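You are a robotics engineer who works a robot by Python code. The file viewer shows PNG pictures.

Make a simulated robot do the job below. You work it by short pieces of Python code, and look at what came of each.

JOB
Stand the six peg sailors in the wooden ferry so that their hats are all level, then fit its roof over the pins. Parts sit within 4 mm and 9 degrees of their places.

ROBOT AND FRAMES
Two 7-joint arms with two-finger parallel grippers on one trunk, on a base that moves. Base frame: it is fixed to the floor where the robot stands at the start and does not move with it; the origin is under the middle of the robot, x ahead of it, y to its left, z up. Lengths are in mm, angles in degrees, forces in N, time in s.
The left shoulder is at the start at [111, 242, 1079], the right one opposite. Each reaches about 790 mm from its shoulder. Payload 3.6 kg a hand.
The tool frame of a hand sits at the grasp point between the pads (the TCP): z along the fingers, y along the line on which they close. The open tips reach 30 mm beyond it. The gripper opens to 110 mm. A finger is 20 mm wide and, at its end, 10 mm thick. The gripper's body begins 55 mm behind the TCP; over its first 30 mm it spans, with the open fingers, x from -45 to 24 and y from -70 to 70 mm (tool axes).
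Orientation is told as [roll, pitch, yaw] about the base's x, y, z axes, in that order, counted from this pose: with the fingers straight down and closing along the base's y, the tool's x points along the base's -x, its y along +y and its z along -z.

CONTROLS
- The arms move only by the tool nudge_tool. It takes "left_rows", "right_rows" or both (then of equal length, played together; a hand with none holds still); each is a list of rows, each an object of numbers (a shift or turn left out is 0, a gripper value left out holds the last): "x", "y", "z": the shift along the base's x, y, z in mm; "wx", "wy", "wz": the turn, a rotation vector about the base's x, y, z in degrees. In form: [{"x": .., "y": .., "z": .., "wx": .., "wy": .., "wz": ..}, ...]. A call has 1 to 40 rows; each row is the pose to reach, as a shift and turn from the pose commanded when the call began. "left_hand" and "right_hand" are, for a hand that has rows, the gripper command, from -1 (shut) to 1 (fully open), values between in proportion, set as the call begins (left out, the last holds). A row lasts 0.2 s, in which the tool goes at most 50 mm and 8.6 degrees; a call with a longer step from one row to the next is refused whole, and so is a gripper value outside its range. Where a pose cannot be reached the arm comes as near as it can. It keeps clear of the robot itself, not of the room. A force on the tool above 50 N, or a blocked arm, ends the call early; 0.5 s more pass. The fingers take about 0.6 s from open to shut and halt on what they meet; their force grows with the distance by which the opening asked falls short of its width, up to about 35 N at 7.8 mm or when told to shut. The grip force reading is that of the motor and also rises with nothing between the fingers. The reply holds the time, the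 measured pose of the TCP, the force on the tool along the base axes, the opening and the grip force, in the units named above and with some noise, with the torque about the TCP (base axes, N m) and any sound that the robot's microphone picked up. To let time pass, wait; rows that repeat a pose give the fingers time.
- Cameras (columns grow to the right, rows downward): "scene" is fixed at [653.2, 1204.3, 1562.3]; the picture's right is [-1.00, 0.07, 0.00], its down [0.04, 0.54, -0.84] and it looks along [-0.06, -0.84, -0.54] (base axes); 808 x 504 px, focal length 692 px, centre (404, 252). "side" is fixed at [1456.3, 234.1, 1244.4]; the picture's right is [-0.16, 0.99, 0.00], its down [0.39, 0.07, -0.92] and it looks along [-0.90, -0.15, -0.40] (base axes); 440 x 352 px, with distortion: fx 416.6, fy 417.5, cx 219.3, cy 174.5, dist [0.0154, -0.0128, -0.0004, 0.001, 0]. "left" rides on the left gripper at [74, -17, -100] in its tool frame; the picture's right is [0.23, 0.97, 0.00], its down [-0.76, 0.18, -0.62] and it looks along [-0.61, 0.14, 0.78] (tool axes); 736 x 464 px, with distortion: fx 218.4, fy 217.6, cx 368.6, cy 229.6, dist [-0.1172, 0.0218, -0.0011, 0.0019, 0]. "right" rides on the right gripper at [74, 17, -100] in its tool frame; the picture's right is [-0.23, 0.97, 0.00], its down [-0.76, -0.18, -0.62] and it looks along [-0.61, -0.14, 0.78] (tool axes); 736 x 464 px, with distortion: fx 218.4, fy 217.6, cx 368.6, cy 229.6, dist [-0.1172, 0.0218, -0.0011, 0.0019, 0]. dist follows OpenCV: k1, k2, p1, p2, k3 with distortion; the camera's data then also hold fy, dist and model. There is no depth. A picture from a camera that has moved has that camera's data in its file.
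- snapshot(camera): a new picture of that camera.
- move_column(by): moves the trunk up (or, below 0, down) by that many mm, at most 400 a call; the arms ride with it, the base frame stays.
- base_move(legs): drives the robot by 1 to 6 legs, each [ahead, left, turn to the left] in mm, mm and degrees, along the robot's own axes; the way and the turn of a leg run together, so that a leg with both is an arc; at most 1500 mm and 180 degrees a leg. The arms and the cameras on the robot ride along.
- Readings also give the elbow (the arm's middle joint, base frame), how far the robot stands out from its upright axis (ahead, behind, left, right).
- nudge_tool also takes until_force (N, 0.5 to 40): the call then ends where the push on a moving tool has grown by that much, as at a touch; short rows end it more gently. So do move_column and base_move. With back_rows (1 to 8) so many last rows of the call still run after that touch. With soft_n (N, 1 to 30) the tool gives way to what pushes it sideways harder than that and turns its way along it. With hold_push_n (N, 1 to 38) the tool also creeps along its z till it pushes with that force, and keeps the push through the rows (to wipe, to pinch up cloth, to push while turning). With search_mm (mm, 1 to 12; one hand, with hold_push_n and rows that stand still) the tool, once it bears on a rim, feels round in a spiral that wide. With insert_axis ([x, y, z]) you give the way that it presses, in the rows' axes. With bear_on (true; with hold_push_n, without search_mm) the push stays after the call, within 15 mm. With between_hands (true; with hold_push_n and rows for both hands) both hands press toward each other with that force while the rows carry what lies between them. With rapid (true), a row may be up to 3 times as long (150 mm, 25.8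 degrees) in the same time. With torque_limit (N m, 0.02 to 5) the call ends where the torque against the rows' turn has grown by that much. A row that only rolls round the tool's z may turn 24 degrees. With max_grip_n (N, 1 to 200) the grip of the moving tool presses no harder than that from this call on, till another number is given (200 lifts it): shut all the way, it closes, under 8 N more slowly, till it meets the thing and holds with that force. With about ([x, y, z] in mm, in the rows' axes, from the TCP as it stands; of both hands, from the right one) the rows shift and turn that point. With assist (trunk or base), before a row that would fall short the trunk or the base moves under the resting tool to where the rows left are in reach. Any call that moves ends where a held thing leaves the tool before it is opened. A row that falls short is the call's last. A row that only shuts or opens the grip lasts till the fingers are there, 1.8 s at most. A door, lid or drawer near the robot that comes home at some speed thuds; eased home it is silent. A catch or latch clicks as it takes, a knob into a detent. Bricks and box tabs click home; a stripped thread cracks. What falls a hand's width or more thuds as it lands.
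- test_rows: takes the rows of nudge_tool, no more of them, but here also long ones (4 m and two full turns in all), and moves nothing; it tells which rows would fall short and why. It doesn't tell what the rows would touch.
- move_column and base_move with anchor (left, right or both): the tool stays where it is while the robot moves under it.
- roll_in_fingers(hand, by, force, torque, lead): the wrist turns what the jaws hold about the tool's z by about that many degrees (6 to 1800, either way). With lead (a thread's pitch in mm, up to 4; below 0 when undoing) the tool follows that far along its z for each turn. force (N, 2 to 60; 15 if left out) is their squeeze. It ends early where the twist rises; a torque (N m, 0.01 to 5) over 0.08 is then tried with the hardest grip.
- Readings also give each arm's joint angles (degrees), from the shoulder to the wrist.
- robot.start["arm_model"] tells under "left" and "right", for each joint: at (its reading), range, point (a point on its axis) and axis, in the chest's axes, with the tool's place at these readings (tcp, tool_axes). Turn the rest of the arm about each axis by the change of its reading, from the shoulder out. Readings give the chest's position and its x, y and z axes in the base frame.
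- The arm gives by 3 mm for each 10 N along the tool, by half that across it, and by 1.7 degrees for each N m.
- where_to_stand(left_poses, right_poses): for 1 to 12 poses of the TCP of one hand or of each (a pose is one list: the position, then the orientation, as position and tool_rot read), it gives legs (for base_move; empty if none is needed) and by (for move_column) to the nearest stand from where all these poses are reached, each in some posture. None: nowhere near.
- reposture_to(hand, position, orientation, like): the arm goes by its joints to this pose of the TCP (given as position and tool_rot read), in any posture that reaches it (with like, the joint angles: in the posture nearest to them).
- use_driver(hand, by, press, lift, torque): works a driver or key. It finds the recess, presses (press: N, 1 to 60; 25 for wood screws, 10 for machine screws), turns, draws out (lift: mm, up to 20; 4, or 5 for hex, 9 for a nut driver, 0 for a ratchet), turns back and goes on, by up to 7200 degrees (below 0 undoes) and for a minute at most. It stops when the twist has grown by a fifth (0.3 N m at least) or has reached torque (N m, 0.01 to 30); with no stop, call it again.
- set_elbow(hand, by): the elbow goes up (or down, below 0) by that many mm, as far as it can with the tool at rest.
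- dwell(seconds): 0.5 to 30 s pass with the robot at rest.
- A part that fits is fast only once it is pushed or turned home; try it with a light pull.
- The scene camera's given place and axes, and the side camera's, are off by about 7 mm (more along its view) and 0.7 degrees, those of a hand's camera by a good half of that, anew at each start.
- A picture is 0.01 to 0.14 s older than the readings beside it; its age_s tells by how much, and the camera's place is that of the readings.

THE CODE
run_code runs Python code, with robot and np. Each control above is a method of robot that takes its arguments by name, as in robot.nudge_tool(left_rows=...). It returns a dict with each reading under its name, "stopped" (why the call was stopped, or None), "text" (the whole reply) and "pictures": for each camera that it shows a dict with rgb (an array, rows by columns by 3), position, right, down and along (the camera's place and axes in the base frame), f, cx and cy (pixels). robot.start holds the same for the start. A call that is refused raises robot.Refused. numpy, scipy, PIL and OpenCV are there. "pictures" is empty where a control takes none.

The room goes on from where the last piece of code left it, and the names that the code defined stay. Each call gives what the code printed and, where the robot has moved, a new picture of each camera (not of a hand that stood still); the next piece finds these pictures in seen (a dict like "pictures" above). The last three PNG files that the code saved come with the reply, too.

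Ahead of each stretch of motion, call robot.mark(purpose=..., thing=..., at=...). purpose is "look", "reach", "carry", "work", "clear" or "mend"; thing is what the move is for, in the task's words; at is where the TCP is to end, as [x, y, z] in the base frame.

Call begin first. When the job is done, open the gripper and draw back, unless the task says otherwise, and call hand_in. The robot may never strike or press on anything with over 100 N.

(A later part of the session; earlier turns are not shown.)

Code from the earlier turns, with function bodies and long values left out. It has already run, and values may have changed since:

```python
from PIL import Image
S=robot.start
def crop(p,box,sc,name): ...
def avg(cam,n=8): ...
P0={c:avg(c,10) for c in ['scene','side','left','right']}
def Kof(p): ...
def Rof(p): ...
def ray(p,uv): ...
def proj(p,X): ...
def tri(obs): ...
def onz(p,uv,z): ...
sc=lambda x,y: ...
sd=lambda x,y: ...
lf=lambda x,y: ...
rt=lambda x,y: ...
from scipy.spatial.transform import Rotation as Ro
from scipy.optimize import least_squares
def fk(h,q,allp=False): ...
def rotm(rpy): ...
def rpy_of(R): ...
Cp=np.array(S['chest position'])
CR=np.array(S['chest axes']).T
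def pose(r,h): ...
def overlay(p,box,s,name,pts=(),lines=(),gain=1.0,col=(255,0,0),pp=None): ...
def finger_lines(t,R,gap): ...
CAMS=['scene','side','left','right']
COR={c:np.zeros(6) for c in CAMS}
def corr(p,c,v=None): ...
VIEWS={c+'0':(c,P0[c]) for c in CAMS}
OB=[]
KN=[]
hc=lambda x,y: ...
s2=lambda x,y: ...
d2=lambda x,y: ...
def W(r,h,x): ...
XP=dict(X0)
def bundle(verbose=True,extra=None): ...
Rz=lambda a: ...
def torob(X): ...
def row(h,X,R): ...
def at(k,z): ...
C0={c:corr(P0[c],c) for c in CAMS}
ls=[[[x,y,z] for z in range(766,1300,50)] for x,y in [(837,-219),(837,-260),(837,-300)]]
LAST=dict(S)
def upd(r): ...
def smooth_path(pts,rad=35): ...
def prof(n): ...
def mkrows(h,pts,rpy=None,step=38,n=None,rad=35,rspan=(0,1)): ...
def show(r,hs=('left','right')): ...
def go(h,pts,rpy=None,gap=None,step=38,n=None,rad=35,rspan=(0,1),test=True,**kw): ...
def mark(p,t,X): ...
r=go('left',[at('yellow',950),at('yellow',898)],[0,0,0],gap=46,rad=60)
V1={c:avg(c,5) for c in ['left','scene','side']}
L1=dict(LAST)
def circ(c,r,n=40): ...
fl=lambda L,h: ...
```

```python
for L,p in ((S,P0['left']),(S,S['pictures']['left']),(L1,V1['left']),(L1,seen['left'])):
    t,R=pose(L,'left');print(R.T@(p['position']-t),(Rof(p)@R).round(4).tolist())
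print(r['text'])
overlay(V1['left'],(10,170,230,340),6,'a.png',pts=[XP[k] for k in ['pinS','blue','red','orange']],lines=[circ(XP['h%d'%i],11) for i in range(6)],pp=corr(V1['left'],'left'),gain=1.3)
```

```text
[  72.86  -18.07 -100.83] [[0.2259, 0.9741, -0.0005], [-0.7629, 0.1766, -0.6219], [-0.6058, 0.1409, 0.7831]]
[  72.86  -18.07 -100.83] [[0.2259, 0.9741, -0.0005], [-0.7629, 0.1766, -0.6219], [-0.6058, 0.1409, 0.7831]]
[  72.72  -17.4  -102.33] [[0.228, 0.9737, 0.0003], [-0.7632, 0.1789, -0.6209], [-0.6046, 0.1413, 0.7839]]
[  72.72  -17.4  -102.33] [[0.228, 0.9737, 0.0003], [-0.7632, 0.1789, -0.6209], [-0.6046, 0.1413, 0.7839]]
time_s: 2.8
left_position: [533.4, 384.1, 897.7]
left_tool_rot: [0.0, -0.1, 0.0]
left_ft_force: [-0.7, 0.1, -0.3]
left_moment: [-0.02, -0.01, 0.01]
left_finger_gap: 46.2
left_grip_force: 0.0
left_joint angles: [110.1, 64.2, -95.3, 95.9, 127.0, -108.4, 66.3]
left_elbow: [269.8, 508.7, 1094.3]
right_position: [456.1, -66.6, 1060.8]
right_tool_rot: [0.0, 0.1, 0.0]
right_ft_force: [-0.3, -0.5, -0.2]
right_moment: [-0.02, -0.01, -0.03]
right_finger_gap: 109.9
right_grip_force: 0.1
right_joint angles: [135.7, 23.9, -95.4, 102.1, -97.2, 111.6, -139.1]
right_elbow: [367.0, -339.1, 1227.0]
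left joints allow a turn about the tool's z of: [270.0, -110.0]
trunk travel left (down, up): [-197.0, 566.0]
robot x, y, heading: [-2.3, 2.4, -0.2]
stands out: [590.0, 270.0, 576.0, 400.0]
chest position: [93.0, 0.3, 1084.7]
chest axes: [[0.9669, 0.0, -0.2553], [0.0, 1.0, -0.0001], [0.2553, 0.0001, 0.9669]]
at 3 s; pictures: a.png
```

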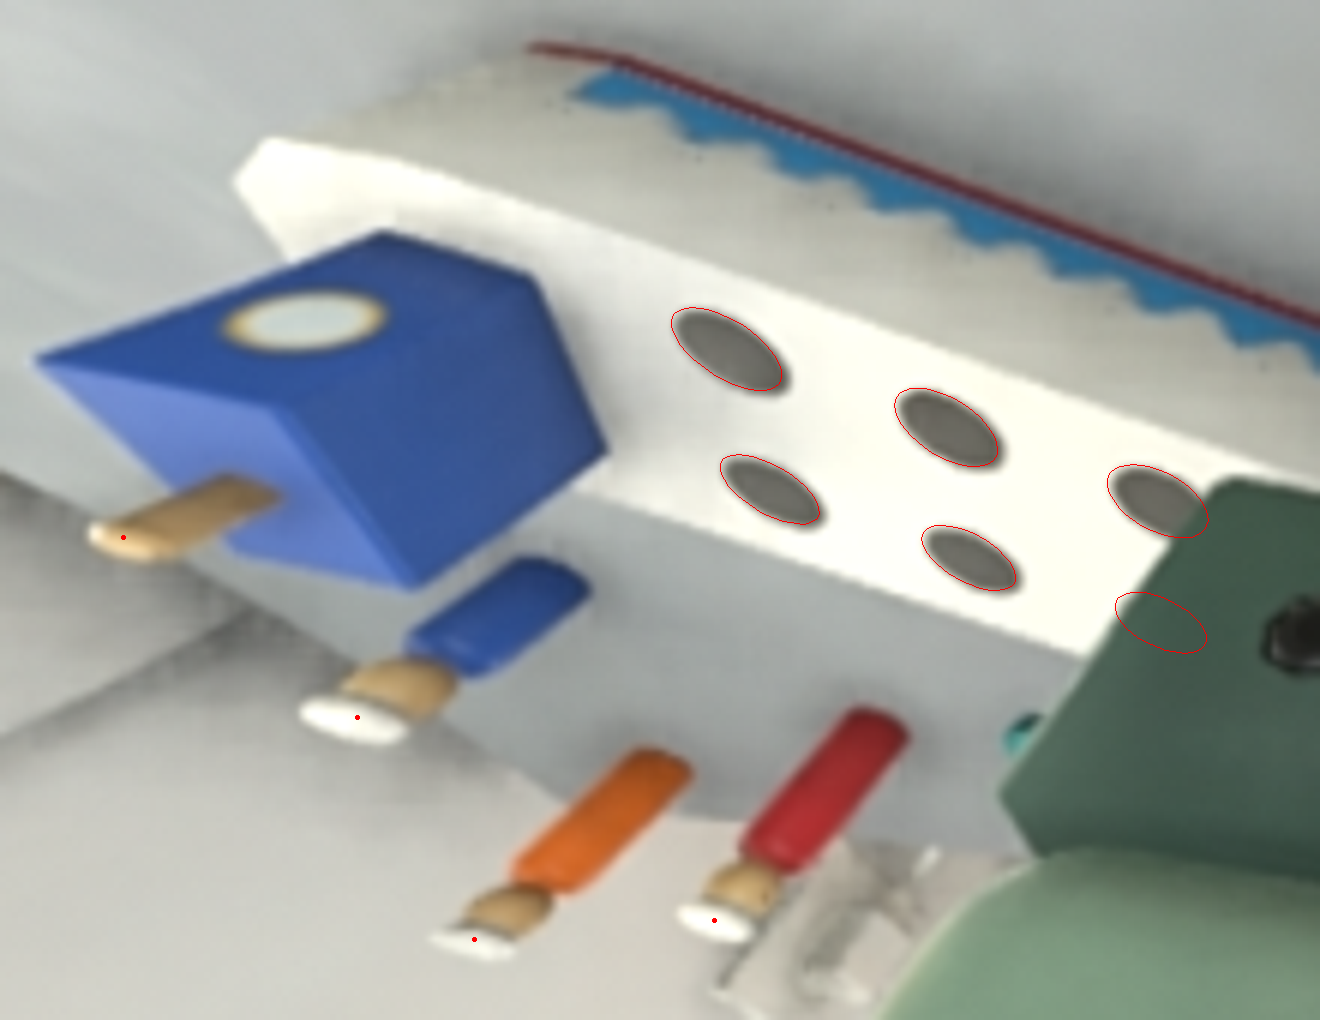

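```python
from scipy.ndimage import map_coordinates
t,R=fk('left',L1['left_joint angles']);print('fk',Cp+CR@t)
def orth(M): u,s,vt=np.linalg.svd(np.array(M,float)); return u@vt
MNT={'left':(np.array([74,-17,-100.]),orth([[0.227,0.9739,0],[-0.763,0.1778,-0.6214],[-0.6052,0.1411,0.7835]])),
     'right':(np.array([74,17,-100.]),orth([[-0.227,0.9739,0],[-0.763,-0.1778,-0.6214],[-0.6052,-0.1411,0.7835]]))}
def handcam(h,t,R,v=None,p=None):
    q=dict(p or P0[h]); q['position']=t+R@MNT[h][0]; q['right'],q['down'],q['along']=MNT[h][1]@R.T; return corr(q,h,v)
toolcam=lambda h,v=None:handcam(h,np.zeros(3),np.eye(3),v)
TP={'left0':pose(S,'left'),'right0':pose(S,'right')}; DV={}
def addview(name,h,p,L): VIEWS[name]=(h,p); TP[name]=pose(L,h)
def tpose(v,d=None):
    d=DV.get(v,np.zeros(6)) if d is None else d; t,R=TP[v]; return t+d[:3],Ro.from_rotvec(np.radians(d[3:])).as_matrix()@R
def cam(v,C=None,d=None):
    c,p=VIEWS[v]; cv=None if C is None else C[c]
    return handcam(c,*tpose(v,d),cv,p) if v in TP else corr(p,c,cv)
FN=[]
for vv,P,uv,s in KN:
    if vv in TP: t,R=TP[vv]; FN.append((vv[:-1],R.T@(P-t)*np.array([.95,1,1]),uv,s))
KN=[k for k in KN if k[0] not in TP]
addview('left1','left',V1['left'],L1)
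u1=lambda x,y:np.array([290+x/6,110+y/6]);u2=lambda x,y:np.array([10+x/6,170+y/6])
FN+=[('left',np.array([9.5,-23.1,30]),u1(291,424),.7),('left',np.array([9.5,23.1,30]),u1(708,513),.7),('left',np.array([-9.5,23.1,30]),u1(656,648),.7)]
def gray(p): return p.get('rgbf',p['rgb']).astype(float).mean(2)
def samp(G,uv): return map_coordinates(G,[uv[:,1]-.5,uv[:,0]-.5],order=3,mode='nearest')
def fitrim(q,c,r0=11,w=3.5,angs=None,sign=1,G=None):
    G=gray(q) if G is None else G; c=np.array(c,float)
    angs=np.arange(0,360,10) if angs is None else np.array(angs)
    for it in range(2):
        rs=np.arange(r0-w,r0+w,.1); D=np.c_[np.cos(np.radians(angs)),np.sin(np.radians(angs)),0*angs]
        I=samp(G,proj(q,(c+D[:,None,:]*rs[None,:,None]).reshape(-1,3))).reshape(len(angs),-1)
        g=sign*np.gradient(I,axis=1); pts=c+D*rs[g.argmax(1)][:,None]
        s=least_squares(lambda x:np.r_[np.linalg.norm(pts[:,:2]-x[:2],axis=1)-x[2],(x[2]-r0)*.5],[c[0],c[1],r0],loss='cauchy',f_scale=.3)
        c[:2]=s.x[:2]
    return c,s.x[2],np.median(np.abs(s.fun))
def addholes(v,ids,sig=.3):
    q=cam(v)
    for i in ids:
        c,rr,e=fitrim(q,XP['h%d'%i]); print(v,i,c-XP['h%d'%i],round(rr,2),round(e,2))
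        OB[:]=[o for o in OB if not(o[0]==v and o[1]=='h%d'%i)]
        OB.append((v,'h%d'%i,proj(q,c)[0],sig))
addholes('left1',[0,1,3,4]);addholes('left0',[2,4,5]);addholes('scene0',[0,1,3,4],.2);addholes('side0',range(6),.2)
OB+=[('left1','yellow',u1(501,458),.4),('left1','matNL',u1(903,113),.7),('left1','blue',u2(353,722),.6),('left1','red',u2(714,923),.6),('left1','orange',u2(472,945),.6)]
SIGV={}
def bundle(verbose=False,extra=None):
    names=sorted({o[1] for o in OB}); hv=list(TP)
    for n in names:
        if n not in XP: XP[n]=tri([(cam(v),uv) for v,k,uv,s in OB if k==n])[0]
    o2=24+3*len(names)
    def res(x,det=False):
        C={c:x[6*i:6*i+6] for i,c in enumerate(CAMS)}; X={n:x[24+3*i:27+3*i] for i,n in enumerate(names)}
        Dv={v:x[o2+6*i:o2+6*i+6] for i,v in enumerate(hv)}
        r=[];D=[]
        for v in VIEWS:
            it=[(k,X[k],uv,s) for vv,k,uv,s in OB if vv==v]+[('known',P,uv,s) for vv,P,uv,s in KN if vv==v]
            if not it: continue
            e=proj(cam(v,C,Dv.get(v)),[i[1] for i in it])-np.array([i[2] for i in it])
            r+=list((e/np.array([i[3] for i in it])[:,None]).ravel()); D.append((v,[(i[0],ee.round(1).tolist()) for i,ee in zip(it,e)]))
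        for h in ('left','right'):
            it=[f for f in FN if f[0]==h]; e=proj(toolcam(h,C[h]),[i[1] for i in it])-np.array([i[2] for i in it])
            r+=list((e/np.array([i[3] for i in it])[:,None]).ravel()); D.append((h,e.round(1).tolist()))
        for c in CAMS: r+=list(C[c]/(np.array([5,5,8,.5,.5,.5]) if c in('scene','side') else np.array([2.5,2.5,4,.3,.3,.3])))
        for v in hv: r+=list(Dv[v]/np.array(SIGV.get(v,[.6,.6,.6,.08,.08,.08])))
        zs=np.array([X['h%d'%i][2] for i in range(6)]); r+=list((zs-zs.mean())/0.1)
        r+=[(X['pinS'][2]-X['pinB'][2])/0.4,(X['rS'][2]-X['rB'][2])/0.2,(X['matNL'][2]-X['matNR'][2])/0.5]
        if extra: r+=list(extra(X))
        return (C,X,D,Dv) if det else np.array(r)
    x0=np.concatenate([COR[c] for c in CAMS]+[XP[n] for n in names]+[DV.get(v,np.zeros(6)) for v in hv])
    s=least_squares(res,x0,loss='soft_l1',f_scale=2,max_nfev=15); C,X,D,Dv=res(s.x,True); COR.update(C); XP.update(X); DV.update(Dv)
    sdv=np.sqrt(np.diag(np.linalg.pinv(s.jac.T@s.jac)))
    print('cost',s.cost)
    for i,c in enumerate(CAMS): print(c,COR[c],sdv[6*i:6*i+6])
    for i,n in enumerate(names): print(n,X[n],sdv[24+3*i:27+3*i])
    for v in hv: print(v,DV[v])
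    if verbose:
        for d in D: print(d)
bundle(True)
```

```text
fk [533.77 384.08 899.86]
left1 0 [-3.17  4.55  0.  ] 11.27 0.14
left1 1 [-3.46  3.86  0.  ] 11.15 0.1
left1 3 [-3.63  4.44  0.  ] 11.08 0.13
left1 4 [-3.75  3.89  0.  ] 11.16 0.17
left0 2 [-1.22  1.28  0.  ] 10.79 0.24
left0 4 [-1.23  2.11  0.  ] 10.61 0.2
left0 5 [-1.44  1.81  0.  ] 10.72 0.2
scene0 0 [0.12 0.56 0.  ] 11.29 0.11
scene0 1 [0.09 0.72 0.  ] 10.99 0.21
scene0 3 [0.1  0.59 0.  ] 11.02 0.17
scene0 4 [0.21 0.39 0.  ] 11.01 0.19
side0 0 [ 0.28 -0.04  0.  ] 11.49 0.22
side0 1 [-0.13  0.12  0.  ] 11.16 0.23
side0 2 [0.75 0.07 0.  ] 11.05 0.23
side0 3 [-0.1   0.18  0.  ] 11.02 0.14
side0 4 [ 0.02 -0.14  0.  ] 11.33 0.27
side0 5 [0.58 0.44 0.  ] 11.15 0.2
cost 14.645818816443391
scene [ 0.18  1.77 -8.76  0.54 -0.06  0.17] [2.9  2.46 3.18 0.12 0.14 0.12]
side [ 0.91  0.31 -2.69 -0.12 -0.17 -0.17] [2.94 2.86 2.45 0.16 0.17 0.1 ]
left [-1.61 -1.39  1.32  0.04 -0.02  0.13] [0.41 0.47 0.55 0.16 0.13 0.13]
right [ 1.95 -1.29  5.28 -0.18 -0.17  0.26] [0.47 0.56 0.61 0.2  0.14 0.12]
blue [840.37 -64.52 821.53] [1.35 1.4  1.31]
fun [886.74 195.3  810.55] [1.45 1.21 1.35]
green [825.41 383.47 832.09] [1.32 1.01 1.18]
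h0 [668.73 112.21 813.42] [0.88 0.82 0.88]
h1 [679.27 157.2  813.42] [0.88 0.75 0.88]
h2 [690.04 201.72 813.41] [1.   0.76 0.89]
h3 [713.23 101.48 813.42] [0.96 0.87 0.89]
h4 [724.18 146.17 813.42] [0.98 0.81 0.89]
h5 [734.84 190.97 813.41] [1.17 0.83 0.89]
matNL [494.28 448.09 764.93] [0.88 0.97 1.34]
matNR [ 585.47 -217.19  764.94] [2.1  2.59 1.38]
orange [954.65 -89.14 836.68] [1.54 1.56 1.46]
pinB [724.05 244.   868.73] [1.12 1.   0.96]
pinS [679.18  59.15 868.72] [1.1  1.15 0.96]
purple [894.66 404.88 826.94] [1.49 1.11 1.31]
rB [867.86 288.03 775.73] [1.45 1.12 1.31]
rS [907.9  101.87 775.72] [1.48 1.3  1.31]
red [894.81  19.81 841.68] [1.42 1.31 1.3 ]
yellow [533.45 386.22 846.96] [0.68 0.58 0.88]
left0 [ 0.05  0.15  0.16  0.01 -0.01 -0.01]
right0 [-0.23  0.   -0.11 -0.01  0.01  0.03]
left1 [ 0.01 -0.25  0.54 -0.01  0.01  0.02]
('scene0', [('orange', [0.0, -0.1]), ('blue', [0.1, -0.0]), ('red', [0.2, -0.2]), ('green', [-0.1, 0.1]), ('purple', [-0.1, 0.2]), ('yellow', [0.0, -0.2]), ('pinS', [0.0, -0.1]), ('pinB', [-0.0, 0.1]), ('h2', [-0.1, 0.0]), ('rS', [-0.1, 0.1]), ('rB', [-0.0, 0.1]), ('fun', [0.1, -0.2]), ('matNL', [-0.1, -0.1]), ('matNR', [0.0, -0.1]), ('h0', [-0.1, 0.0]), ('h1', [0.0, -0.0]), ('h3', [0.0, 0.0]), ('h4', [0.0, 0.0]), ('known', [0.1, -0.4]), ('known', [0.2, 0.3]), ('known', [-0.2, 0.0]), ('known', [-0.1, 0.3])])
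('side0', [('orange', [-0.0, -0.0]), ('blue', [-0.2, -0.3]), ('red', [-0.0, 0.1]), ('green', [-0.1, -0.1]), ('purple', [-0.1, -0.2]), ('yellow', [0.1, 0.3]), ('pinS', [0.0, 0.1]), ('pinB', [-0.1, -0.1]), ('rS', [-0.1, -0.2]), ('rB', [-0.1, -0.0]), ('fun', [0.1, 0.1]), ('matNL', [-1.1, 0.3]), ('matNR', [0.0, 0.1]), ('h0', [0.1, 0.0]), ('h1', [0.0, 0.1]), ('h2', [-0.0, -0.1]), ('h3', [0.0, 0.1]), ('h4', [0.1, 0.1]), ('h5', [-0.0, -0.0]), ('known', [-0.0, -0.3]), ('known', [-0.5, -0.4]), ('known', [0.6, -0.5]), ('known', [-0.1, -0.3])])
('left0', [('yellow', [0.1, 0.1]), ('h1', [-0.0, 0.1]), ('matNL', [0.4, 0.3]), ('h2', [0.1, -0.0]), ('h4', [-0.2, -0.1]), ('h5', [0.0, 0.1])])
('right0', [('green', [0.1, -0.1]), ('purple', [-0.1, 0.1]), ('yellow', [-0.0, -0.2])])
('left1', [('h0', [-0.2, -0.1]), ('h1', [0.0, 0.0]), ('h3', [-0.1, 0.0]), ('h4', [-0.1, 0.1]), ('yellow', [0.0, 0.0]), ('matNL', [0.2, -0.0]), ('blue', [0.4, -0.0]), ('red', [0.2, 0.2]), ('orange', [0.2, -0.1])])
('left', [[0.4, -0.3], [0.3, 0.4], [-0.1, 0.1], [-0.1, -0.0], [0.5, 0.0], [-0.5, -0.3], [-0.6, -0.3]])
('right', [[-0.2, -0.4], [0.4, -0.1], [-0.2, 0.0], [0.1, 0.7]])
at 3 s; pictures: none, as the robot has not moved
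```

```python
def grip(h,g=-1,n=1,**kw):
    r=upd(robot.nudge_tool(**{h+'_rows':[{}]*n,h+'_hand':g},**kw)); show(r,[h]); return r
r=go('left',[XP['yellow']-DV['left1'][:3]],[0,0,0],step=22)
r=grip('left',max_grip_n=20)
V2={c:avg(c,5) for c in ['left','scene','side']}; L2=dict(LAST); addview('left2','left',V2['left'],L2)
ls=fl(L2,'left')+[circ(XP['yellow'],9.5),circ(at('yellow',765),10)]
overlay(V2['left'],(290,130,450,300),6,'a.png',lines=ls,pp=cam('left2'),gain=1.3)
overlay(V2['scene'],(400,280,490,400),8,'b.png',lines=ls,pp=cam('scene0'))
```

```text
t 4.1 stopped None
left ('position', [533.3, 387.1, 848.0]) ('tool_rot', [0.0, -0.1, 0.1]) ('ft_force', [-0.3, -0.8, 0.0]) ('finger_gap', 46.2) ('grip_force', 0.0) ('joint angles', [103.1, 64.1, -95.2, 95.0, 119.7, -100.4, 62.0]) ('elbow', [270.9, 511.4, 1074.4])
["left joints allow a turn about the tool's z of: [240.0, -110.0]", 'robot x, y, heading: [-2.3, 2.4, -0.2]']
t 5.6 stopped None
left ('position', [533.5, 386.3, 846.4]) ('tool_rot', [-0.1, 0.2, 0.0]) ('ft_force', [-0.9, -0.5, 0.3]) ('finger_gap', 20.9) ('grip_force', 20.1) ('joint angles', [103.1, 64.0, -95.2, 95.0, 119.9, -100.6, 62.2]) ('elbow', [275.2, 506.7, 1073.2])
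["left joints allow a turn about the tool's z of: [240.0, -110.0]", 'robot x, y, heading: [-2.3, 2.4, -0.2]']
at 6 s; pictures: scene, left, side, a.png, b.png
```

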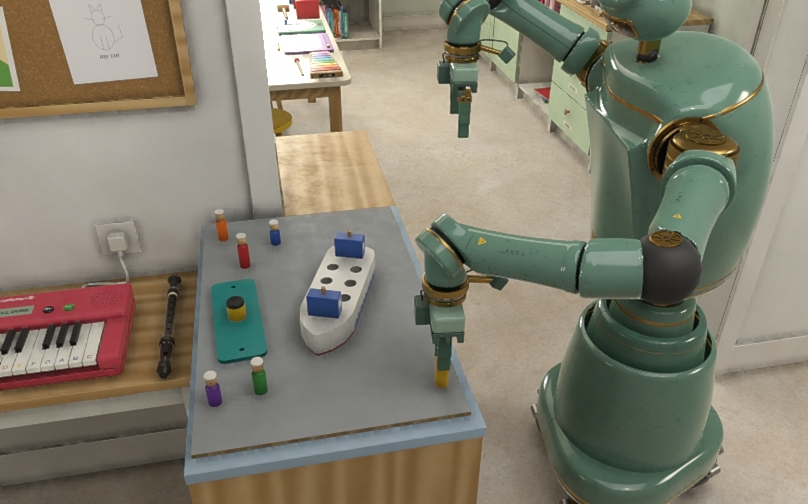

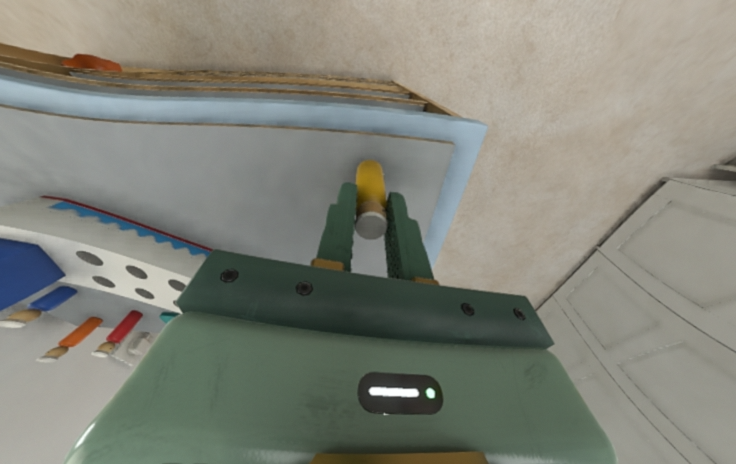

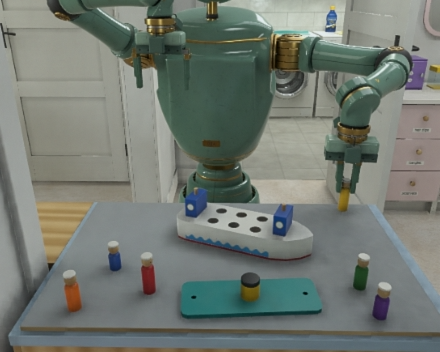

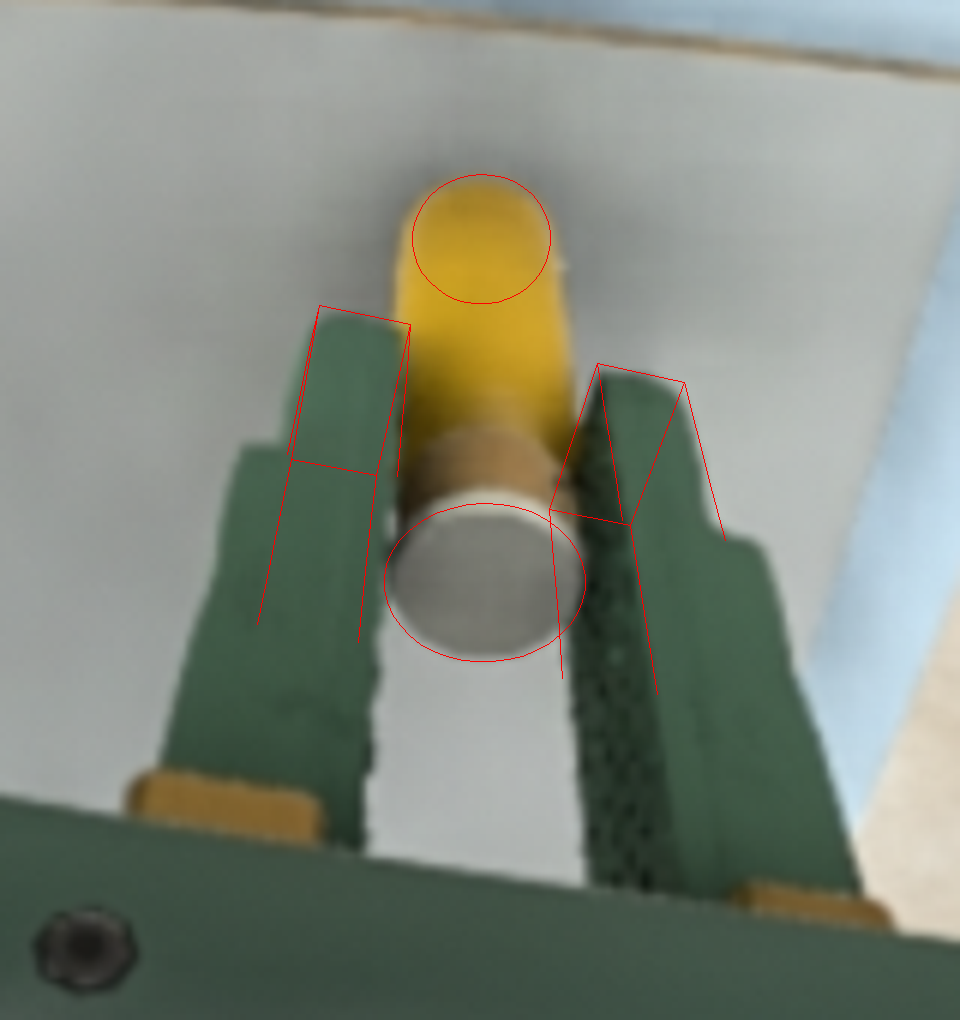

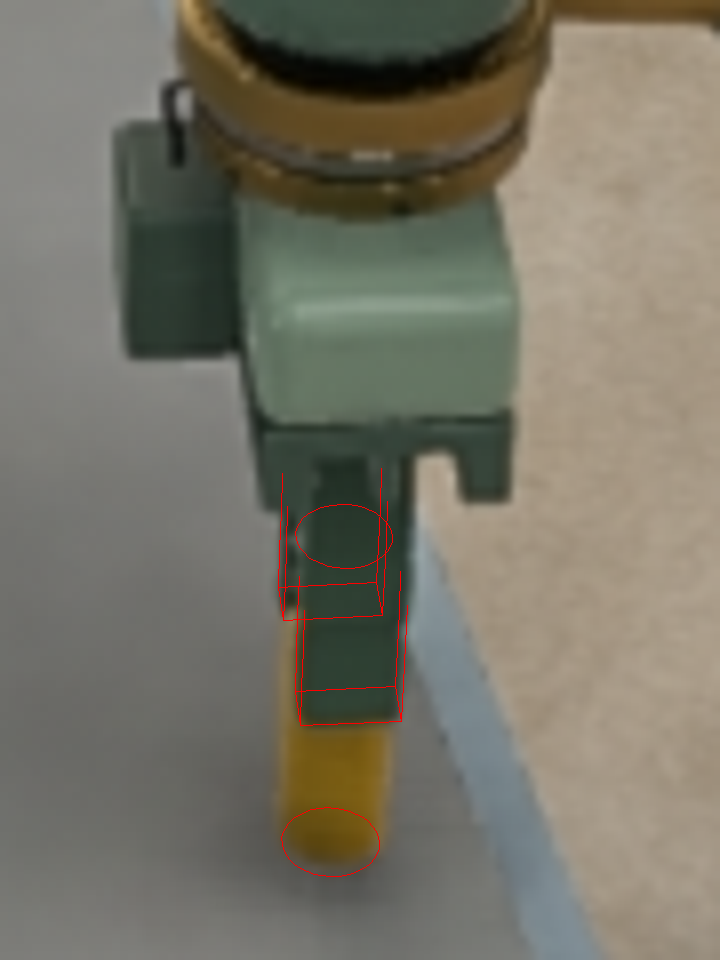

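```python
for z in (50,100,150,200): print(z,onz(cam('left0'),(348,12),z),onz(cam('right0'),(326,21),z))
SIGV['left2']=[.6,.6,.6,.15,.15,.15]
mark('carry','yellow peg sailor',[480,290,975])
r=go('left',[at('yellow',915),[480,290,975]],[0,0,-10],rad=55,rspan=(.25,1))
print(LAST['stands out'])
```

```text
50 [173.75 170.78  50.  ] [ 180.1  -176.21   50.  ]
100 [181.28 176.4  100.  ] [ 189.33 -170.44  100.  ]
150 [188.81 182.03 150.  ] [ 198.57 -164.67  150.  ]
200 [196.34 187.66 200.  ] [ 207.8  -158.89  200.  ]
t 7.7 stopped None
left ('position', [480.0, 289.6, 976.6]) ('tool_rot', [0.4, -0.1, -10.1]) ('ft_force', [-0.5, -0.2, 0.6]) ('finger_gap', 20.9) ('grip_force', 20.6) ('joint angles', [121.8, 60.5, -94.4, 112.7, 141.6, -118.8, 82.6]) ('elbow', [285.2, 500.3, 1131.6])
["left joints allow a turn about the tool's z of: [290.0, -110.0]", 'robot x, y, heading: [-2.3, 2.4, -0.2]']
[534.0, 270.0, 566.0, 400.0]
at 8 s; pictures: scene, left, side
```

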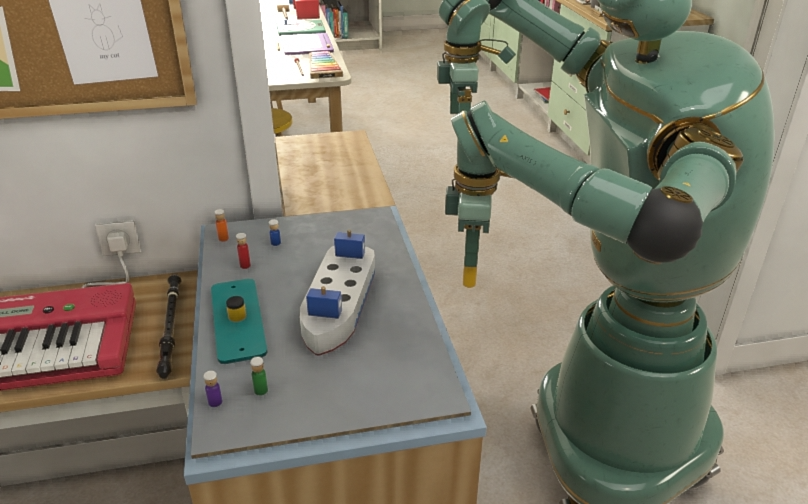

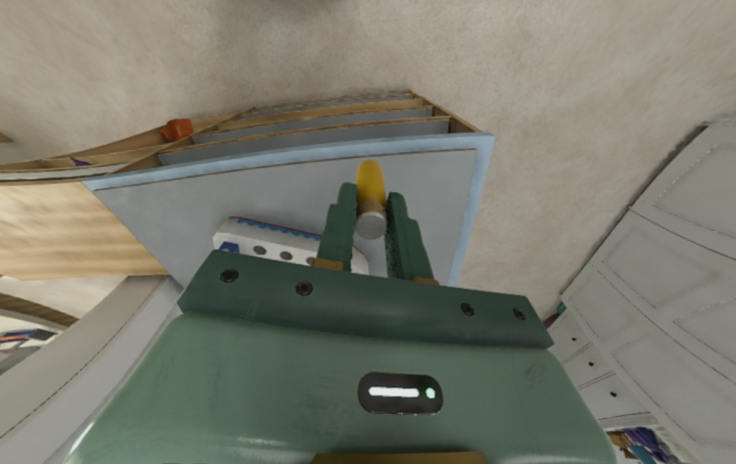

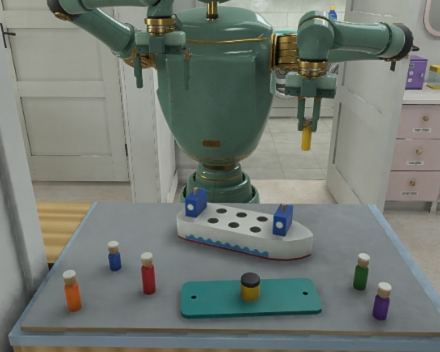

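```python
V3={c:avg(c,4) for c in ['left','scene','side']}; L3=dict(LAST); addview('left3','left',V3['left'],L3)
mark('carry','yellow peg sailor',np.r_[253,97,0]+Rz(7.7)@np.array([482,287,976]))
r=upd(robot.base_move(legs=[[260,79,7.7]])); show(r); print(r['text'])
V4={c:avg(c,12 if c=='right' else 5) for c in CAMS}; L4=dict(LAST); addview('left4','left',V4['left'],L4); addview('right4','right',V4['right'],L4)
HC=lambda r=11.3:[circ(XP['h%d'%i],r) for i in range(6)]
def boxof(q,X,m=15):
    uv=proj(q,np.vstack(X)); return tuple(int(v) for v in np.r_[uv.min(0)-m,uv.max(0)+m])
b=boxof(cam('right4'),HC());print(b)
overlay(V4['right'],b,10,'a.png',pts=[XP['h%d'%i] for i in range(6)],pp=cam('right4'),gain=1.6)
```

```text
t 11.0 stopped stopped in leg 1: the held thing left the tool; the commanded pose is now the measured one
left ('position', [557.0, 346.7, 975.9]) ('tool_rot', [0.4, -0.2, -7.1]) ('ft_force', [0.2, 0.0, -0.6]) ('finger_gap', 0.0) ('grip_force', 27.6) ('joint angles', [121.8, 60.6, -94.5, 112.7, 141.6, -118.8, 82.6]) ('elbow', [345.2, 544.2, 1129.8])
right ('position', [552.2, -12.3, 1060.4]) ('tool_rot', [0.0, 0.1, 3.1]) ('ft_force', [0.2, -0.3, -0.2]) ('finger_gap', 109.9) ('grip_force', 0.1) ('joint angles', [135.7, 23.9, -95.3, 102.2, -97.2, 111.6, -139.1]) ('elbow', [478.7, -290.6, 1232.0])
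['robot x, y, heading: [94.0, 27.3, 3.1]', 'heard: thud, thud', 'stopped in leg 1: the held thing left the tool; the commanded pose is now the measured one']
time_s: 11.0
left_position: [557.0, 346.7, 975.9]
left_tool_rot: [0.4, -0.2, -7.1]
left_ft_force: [0.2, 0.0, -0.6]
left_moment: [-0.02, 0.02, 0.04]
left_finger_gap: 0.0
left_grip_force: 27.6
left_joint angles: [121.8, 60.6, -94.5, 112.7, 141.6, -118.8, 82.6]
left_elbow: [345.2, 544.2, 1129.8]
right_position: [552.2, -12.3, 1060.4]
right_tool_rot: [0.0, 0.1, 3.1]
right_ft_force: [0.2, -0.3, -0.2]
right_moment: [0.02, 0.01, 0.03]
right_finger_gap: 109.9
right_grip_force: 0.1
right_joint angles: [135.7, 23.9, -95.3, 102.2, -97.2, 111.6, -139.1]
right_elbow: [478.7, -290.6, 1232.0]
trunk travel left (down, up): [-197.0, 566.0]
robot x, y, heading: [94.0, 27.3, 3.1]
stands out: [534.0, 294.0, 566.0, 400.0]
chest position: [186.6, 36.0, 1083.3]
chest axes: [[0.9655, 0.051, -0.2553], [-0.0529, 0.9986, -0.0002], [0.2549, 0.0137, 0.9669]]
heard: thud, thud
stopped in leg 1: the held thing left the tool; the commanded pose is now the measured one
(421, 162, 519, 229)
at 11 s; pictures: scene, right, left, side, a.png
```

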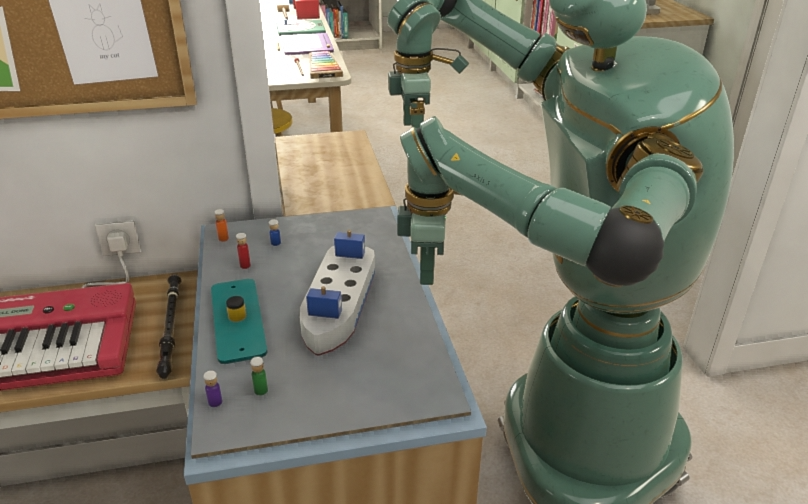

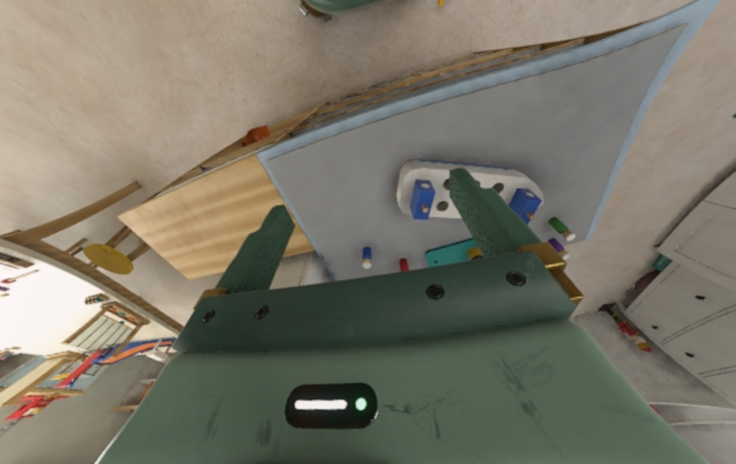

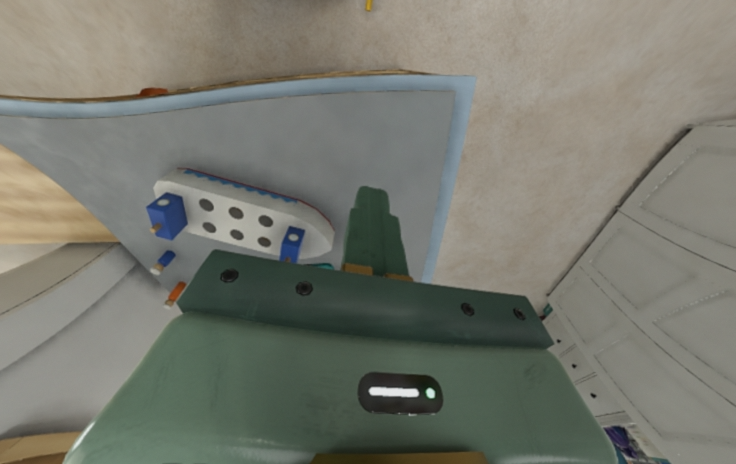

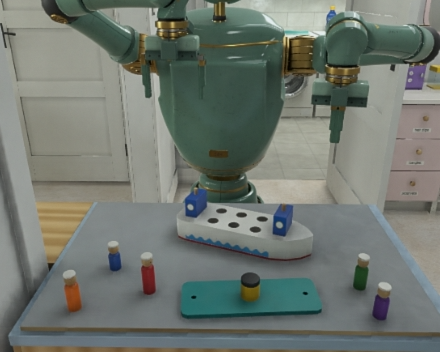

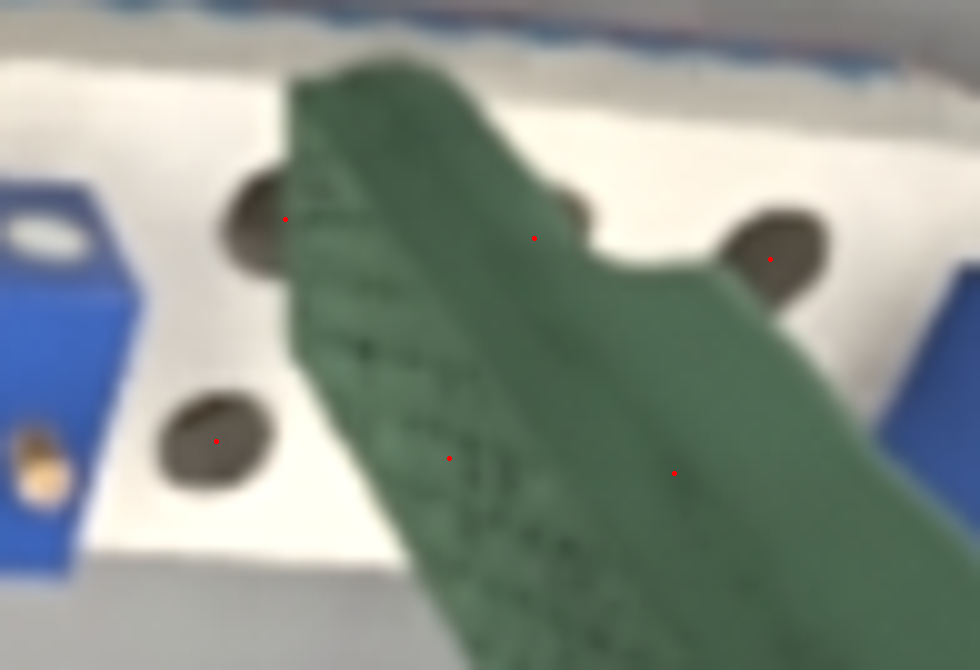

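```python
a=overlay(V4['left'],(320,0,420,50),8,None); b=overlay(V4['right'],(390,0,490,50),8,None)
im=Image.new('RGB',(800,800));im.paste(a,(0,0));im.paste(b,(0,400));im.save('a.png')
a=overlay(V2['left'],(330,150,410,250),8,None,gain=1.3); b=overlay(V3['left'],(330,150,410,250),8,None,gain=1.3)
im=Image.new('RGB',(1280,800));im.paste(a,(0,0));im.paste(b,(640,0));im.save('b.png')
print(tri([(cam('left4'),(369,9)),(cam('right4'),(442,6))]))
for uv in [(369,10),(370,0)]: print(onz(cam('left4'),uv,10))
for z in (10,35,45,60,80,100,130):
    print(z,robot.where_to_stand(left_poses=[[330,230,z,0,0,0]])['text'].replace('\n',' '))
```

```text
(array([299.75, 321.17,  22.67]), [array([-0.2,  1.4]), array([ 0.1, -1.4])])
[296.23 321.61  10.  ]
[266.72 321.86  10.  ]
10 legs: None by: None
35 legs: None by: None
45 legs: None by: None
60 legs: None by: None
80 legs: None by: None
100 legs: None by: None
130 legs: None by: None
at 11 s; pictures: scene, side, a.png, b.png
```

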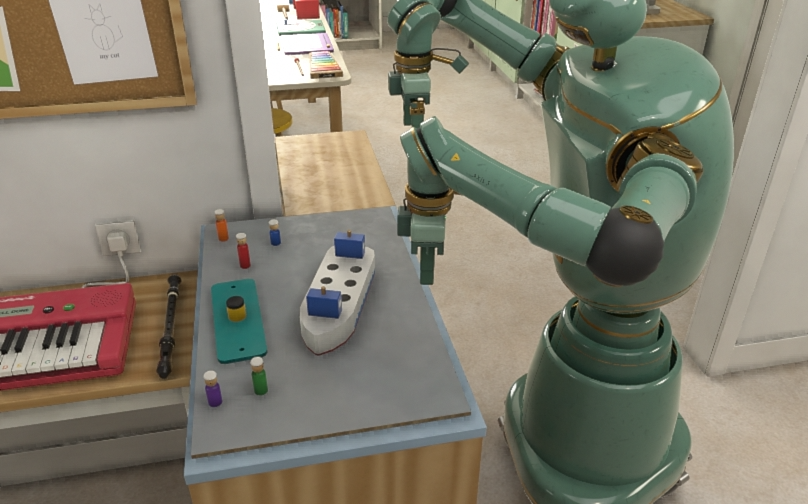

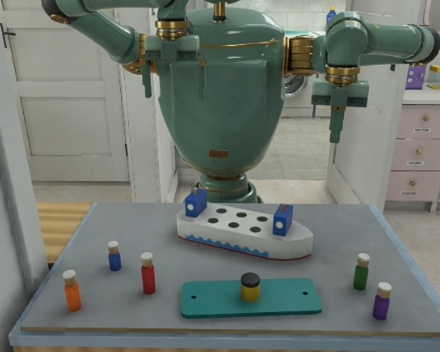

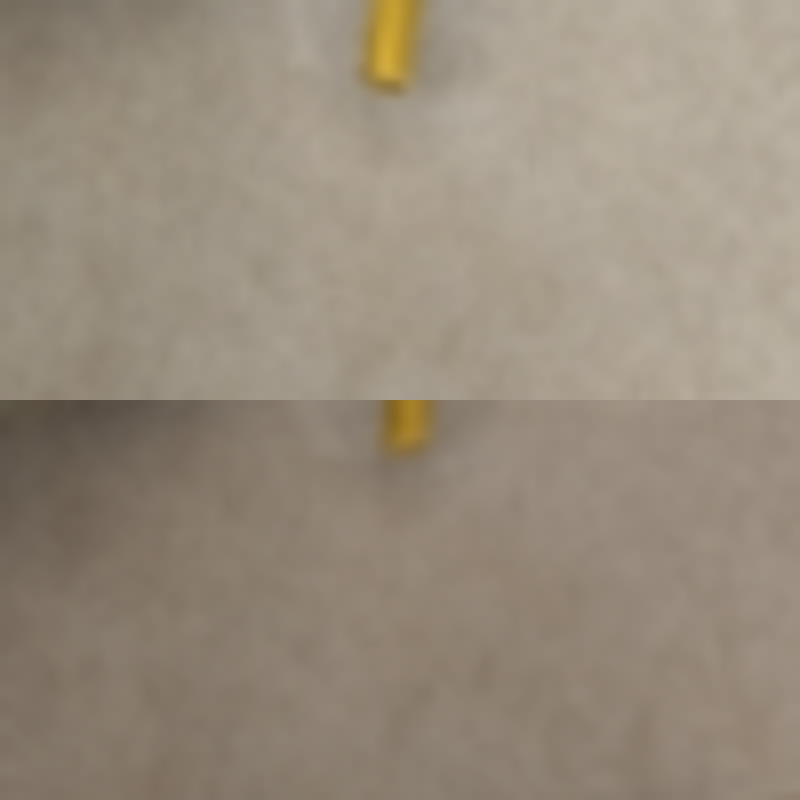

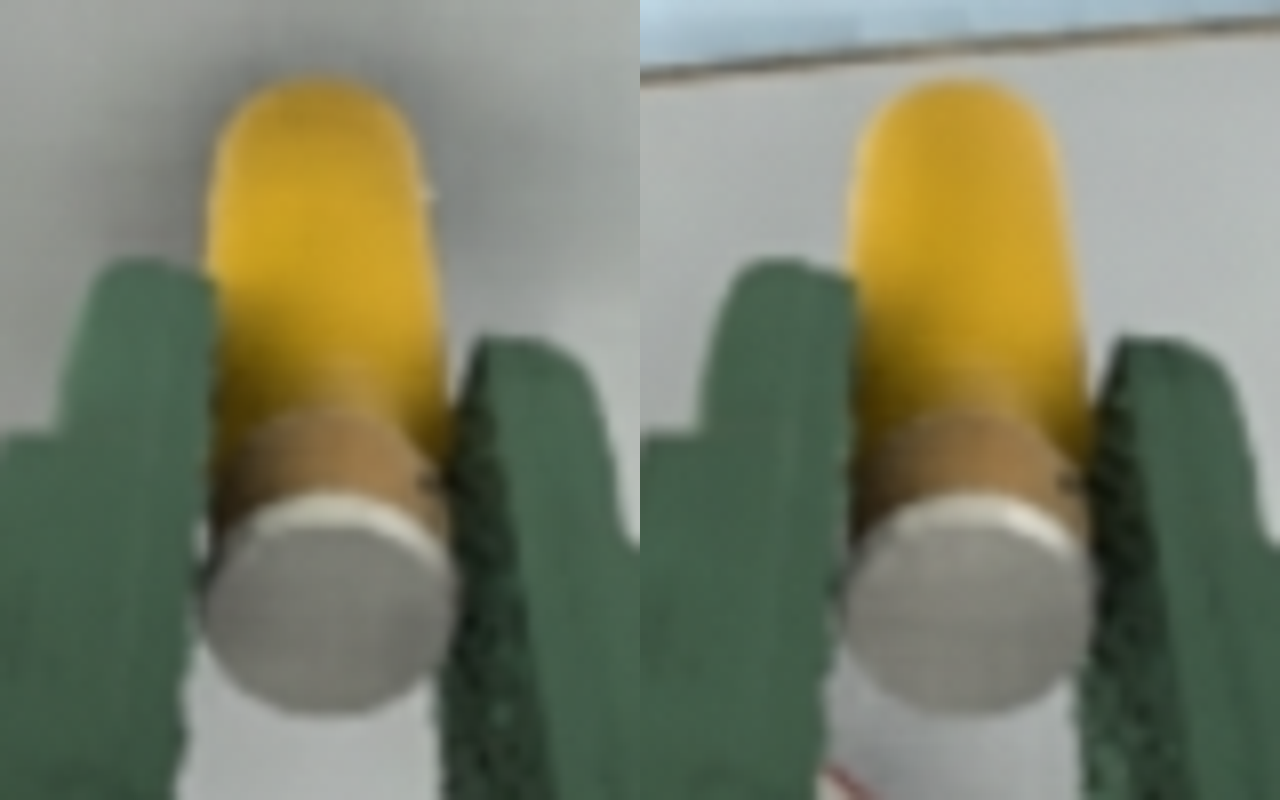

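```python
import time
t0=time.time()
for z in (160,200,250,300,400,500):
    print(z,robot.where_to_stand(left_poses=[[270,322,z,0,0,0]])['text'].replace('\n',' '),round(time.time()-t0))
def row(h,X,R):
    t,Ra=pose(LAST,h); w=np.degrees(Ro.from_matrix(R@Ra.T).as_rotvec())
    return dict(zip(['x','y','z','wx','wy','wz'],map(float,np.r_[np.array(X)-t,w])))
for z in (300,200,150,120,100,80,40):
    print(z,robot.test_rows(left_rows=[row('left',[450,420,700],rotm([0,0,0])),row('left',[290,380,z],rotm([0,0,0]))])['text'],round(time.time()-t0))
```

```text
160 legs: None by: None 0
200 legs: None by: None 0
250 legs: [] by: -100.0 1
300 legs: [] by: -100.0 1
400 legs: [] by: -100.0 1
500 legs: [] by: 0.0 1
300 every row is in reach 2
200 left hand would fall short: row 2 (row 2: the arm is stretched; short by 126.0 mm and 0.0 degrees; the last pose is in reach with the trunk moved by -150.0 mm; with assist the robot looks for a place from which the rows are in reach) 2
150 left hand would fall short: row 2 (row 2: the arm is stretched; short by 172.0 mm and 0.0 degrees; the last pose is in reach with the trunk moved by -150.0 mm; with assist the robot looks for a place from which the rows are in reach) 2
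120 left hand would fall short: row 2 (row 2: the arm is stretched; short by 204.0 mm and 0.0 degrees; no clear posture reaches the last pose from here; with assist the robot looks for a place from which the rows are in reach) 3
100 left hand would fall short: row 2 (row 2: the arm is stretched; short by 223.0 mm and 0.0 degrees; no clear posture reaches the last pose from here; with assist the robot looks for a place from which the rows are in reach) 4
80 left hand would fall short: row 2 (row 2: the arm is stretched; short by 244.0 mm and 0.0 degrees; no clear posture reaches the last pose from here; with assist the robot looks for a place from which the rows are in reach) 5
40 left hand would fall short: row 2 (row 2: the arm is stretched; short by 287.0 mm and 0.0 degrees; no clear posture reaches the last pose from here; with assist the robot looks for a place from which the rows are in reach) 6
at 11 s; pictures: scene, side
```

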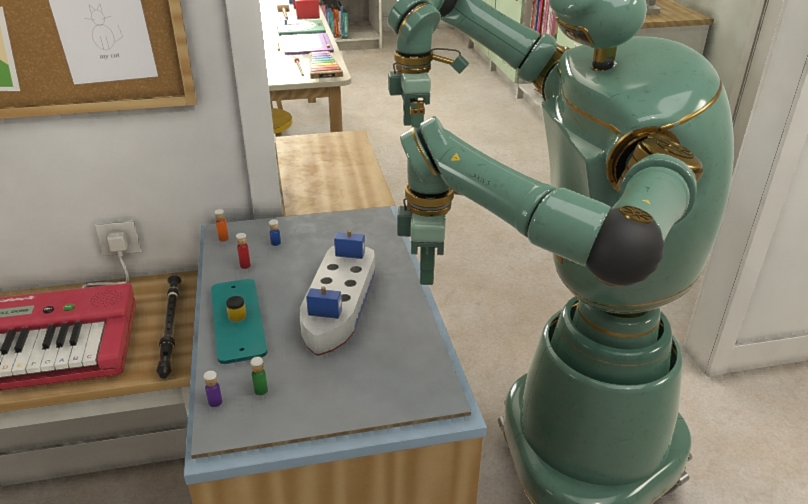

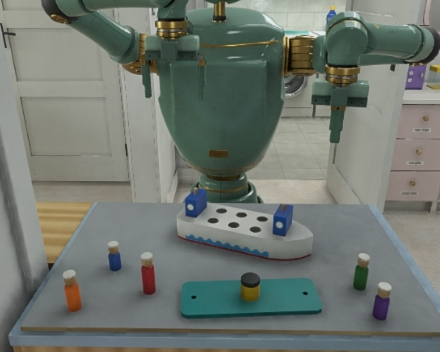

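```python
bx,by,bh=LAST['robot x, y, heading']
def rw(x,y,z): return np.r_[bx,by,0]+Rz(bh)@np.array([x,y,z])
t0=time.time()
for z in (120,100,85):
  for x in (50,120,190,260,330):
    for y in (200,260,320):
        tx=robot.test_rows(left_rows=[row('left',[450,420,700],rotm([0,0,0])),row('left',rw(x,y,z),rotm([0,0,0]))])['text']
        print(z,x,y,tx[tx.find('(row'):].replace('; with assist the robot looks for a place from which the rows are in reach',''))
print(time.time()-t0)
```

```text
120 50 200 (row 2: the arm is stretched; short by 194.0 mm and 0.0 degrees; no clear posture reaches the last pose from here)
120 50 260 (row 2: the arm is stretched; short by 192.0 mm and 0.0 degrees; no clear posture reaches the last pose from here)
120 50 320 (row 2: the arm is stretched; short by 197.0 mm and 0.0 degrees; no clear posture reaches the last pose from here)
120 120 200 (row 2: the arm is stretched; short by 194.0 mm and 0.0 degrees; no clear posture reaches the last pose from here)
120 120 260 (row 2: the arm is stretched; short by 193.0 mm and 0.0 degrees; no clear posture reaches the last pose from here)
120 120 320 (row 2: joint 3 at its end (1 is at the shoulder); short by 195.0 mm and 0.0 degrees; no clear posture reaches the last pose from here)
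120 190 200 (row 2: the arm is stretched; short by 198.0 mm and 0.0 degrees; no clear posture reaches the last pose from here)
120 190 260 (row 2: the arm is stretched; short by 198.0 mm and 0.0 degrees; no clear posture reaches the last pose from here)
120 190 320 (row 2: the arm is stretched; short by 207.0 mm and 0.0 degrees; no clear posture reaches the last pose from here)
120 260 200 (row 2: the arm is stretched; short by 207.0 mm and 0.0 degrees; no clear posture reaches the last pose from here)
120 260 260 (row 2: the arm is stretched; short by 203.0 mm and 0.0 degrees; no clear posture reaches the last pose from here)
120 260 320 (row 2: the arm is stretched; short by 207.0 mm and 0.0 degrees; no clear posture reaches the last pose from here)
120 330 200 (row 2: the arm is stretched; short by 221.0 mm and 0.0 degrees; no clear posture reaches the last pose from here)
120 330 260 (row 2: the arm is stretched; short by 219.0 mm and 0.0 degrees; no clear posture reaches the last pose from here)
120 330 320 (row 2: the arm is stretched; short by 224.0 mm and 0.0 degrees; no clear posture reaches the last pose from here)
100 50 200 (row 2: the arm is stretched; short by 217.0 mm and 0.0 degrees; no clear posture reaches the last pose from here)
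100 50 260 (row 2: the arm is stretched; short by 215.0 mm and 0.0 degrees; no clear posture reaches the last pose from here)
100 50 320 (row 2: the arm is stretched; short by 218.0 mm and 0.0 degrees; no clear posture reaches the last pose from here)
100 120 200 (row 2: the arm is stretched; short by 216.0 mm and 0.0 degrees; no clear posture reaches the last pose from here)
100 120 260 (row 2: the arm is stretched; short by 218.0 mm and 0.0 degrees; no clear posture reaches the last pose from here)
100 120 320 (row 2: joint 3 at its end (1 is at the shoulder); short by 220.0 mm and 0.0 degrees; no clear posture reaches the last pose from here)
100 190 200 (row 2: the arm is stretched; short by 219.0 mm and 0.0 degrees; no clear posture reaches the last pose from here)
100 190 260 (row 2: the arm is stretched; short by 217.0 mm and 0.0 degrees; no clear posture reaches the last pose from here)
100 190 320 (row 2: the arm is stretched; short by 225.0 mm and 0.0 degrees; no clear posture reaches the last pose from here)
100 260 200 (row 2: the arm is stretched; short by 226.0 mm and 0.0 degrees; no clear posture reaches the last pose from here)
100 260 260 (row 2: the arm is stretched; short by 223.0 mm and 0.0 degrees; no clear posture reaches the last pose from here)
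100 260 320 (row 2: the arm is stretched; short by 229.0 mm and 0.0 degrees; no clear posture reaches the last pose from here)
100 330 200 (row 2: the arm is stretched; short by 245.0 mm and 0.0 degrees; no clear posture reaches the last pose from here)
100 330 260 (row 2: the arm is stretched; short by 241.0 mm and 0.0 degrees; no clear posture reaches the last pose from here)
100 330 320 (row 2: the arm is stretched; short by 243.0 mm and 0.0 degrees; no clear posture reaches the last pose from here)
85 50 200 (row 2: the arm is stretched; short by 234.0 mm and 0.0 degrees; no clear posture reaches the last pose from here)
85 50 260 (row 2: the arm is stretched; short by 233.0 mm and 0.0 degrees; no clear posture reaches the last pose from here)
85 50 320 (row 2: the arm is stretched; short by 234.0 mm and 0.0 degrees; no clear posture reaches the last pose from here)
85 120 200 (row 2: the arm is stretched; short by 232.0 mm and 0.0 degrees; no clear posture reaches the last pose from here)
85 120 260 (row 2: the arm is stretched; short by 234.0 mm and 0.0 degrees; no clear posture reaches the last pose from here)
85 120 320 (row 2: joint 3 at its end (1 is at the shoulder); short by 236.0 mm and 0.0 degrees; no clear posture reaches the last pose from here)
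85 190 200 (row 2: the arm is stretched; short by 235.0 mm and 0.0 degrees; no clear posture reaches the last pose from here)
85 190 260 (row 2: the arm is stretched; short by 237.0 mm and 0.0 degrees; no clear posture reaches the last pose from here)
85 190 320 (row 2: the arm is stretched; short by 242.0 mm and 0.0 degrees; no clear posture reaches the last pose from here)
85 260 200 (row 2: the arm is stretched; short by 243.0 mm and 0.0 degrees; no clear posture reaches the last pose from here)
85 260 260 (row 2: the arm is stretched; short by 240.0 mm and 0.0 degrees; no clear posture reaches the last pose from here)
85 260 320 (row 2: the arm is stretched; short by 246.0 mm and 0.0 degrees; no clear posture reaches the last pose from here)
85 330 200 (row 2: the arm is stretched; short by 259.0 mm and 0.0 degrees; no clear posture reaches the last pose from here)
85 330 260 (row 2: the arm is stretched; short by 258.0 mm and 0.0 degrees; no clear posture reaches the last pose from here)
85 330 320 (row 2: the arm is stretched; short by 258.0 mm and 0.0 degrees; no clear posture reaches the last pose from here)
38.2576904296875
at 11 s; pictures: scene, side
```

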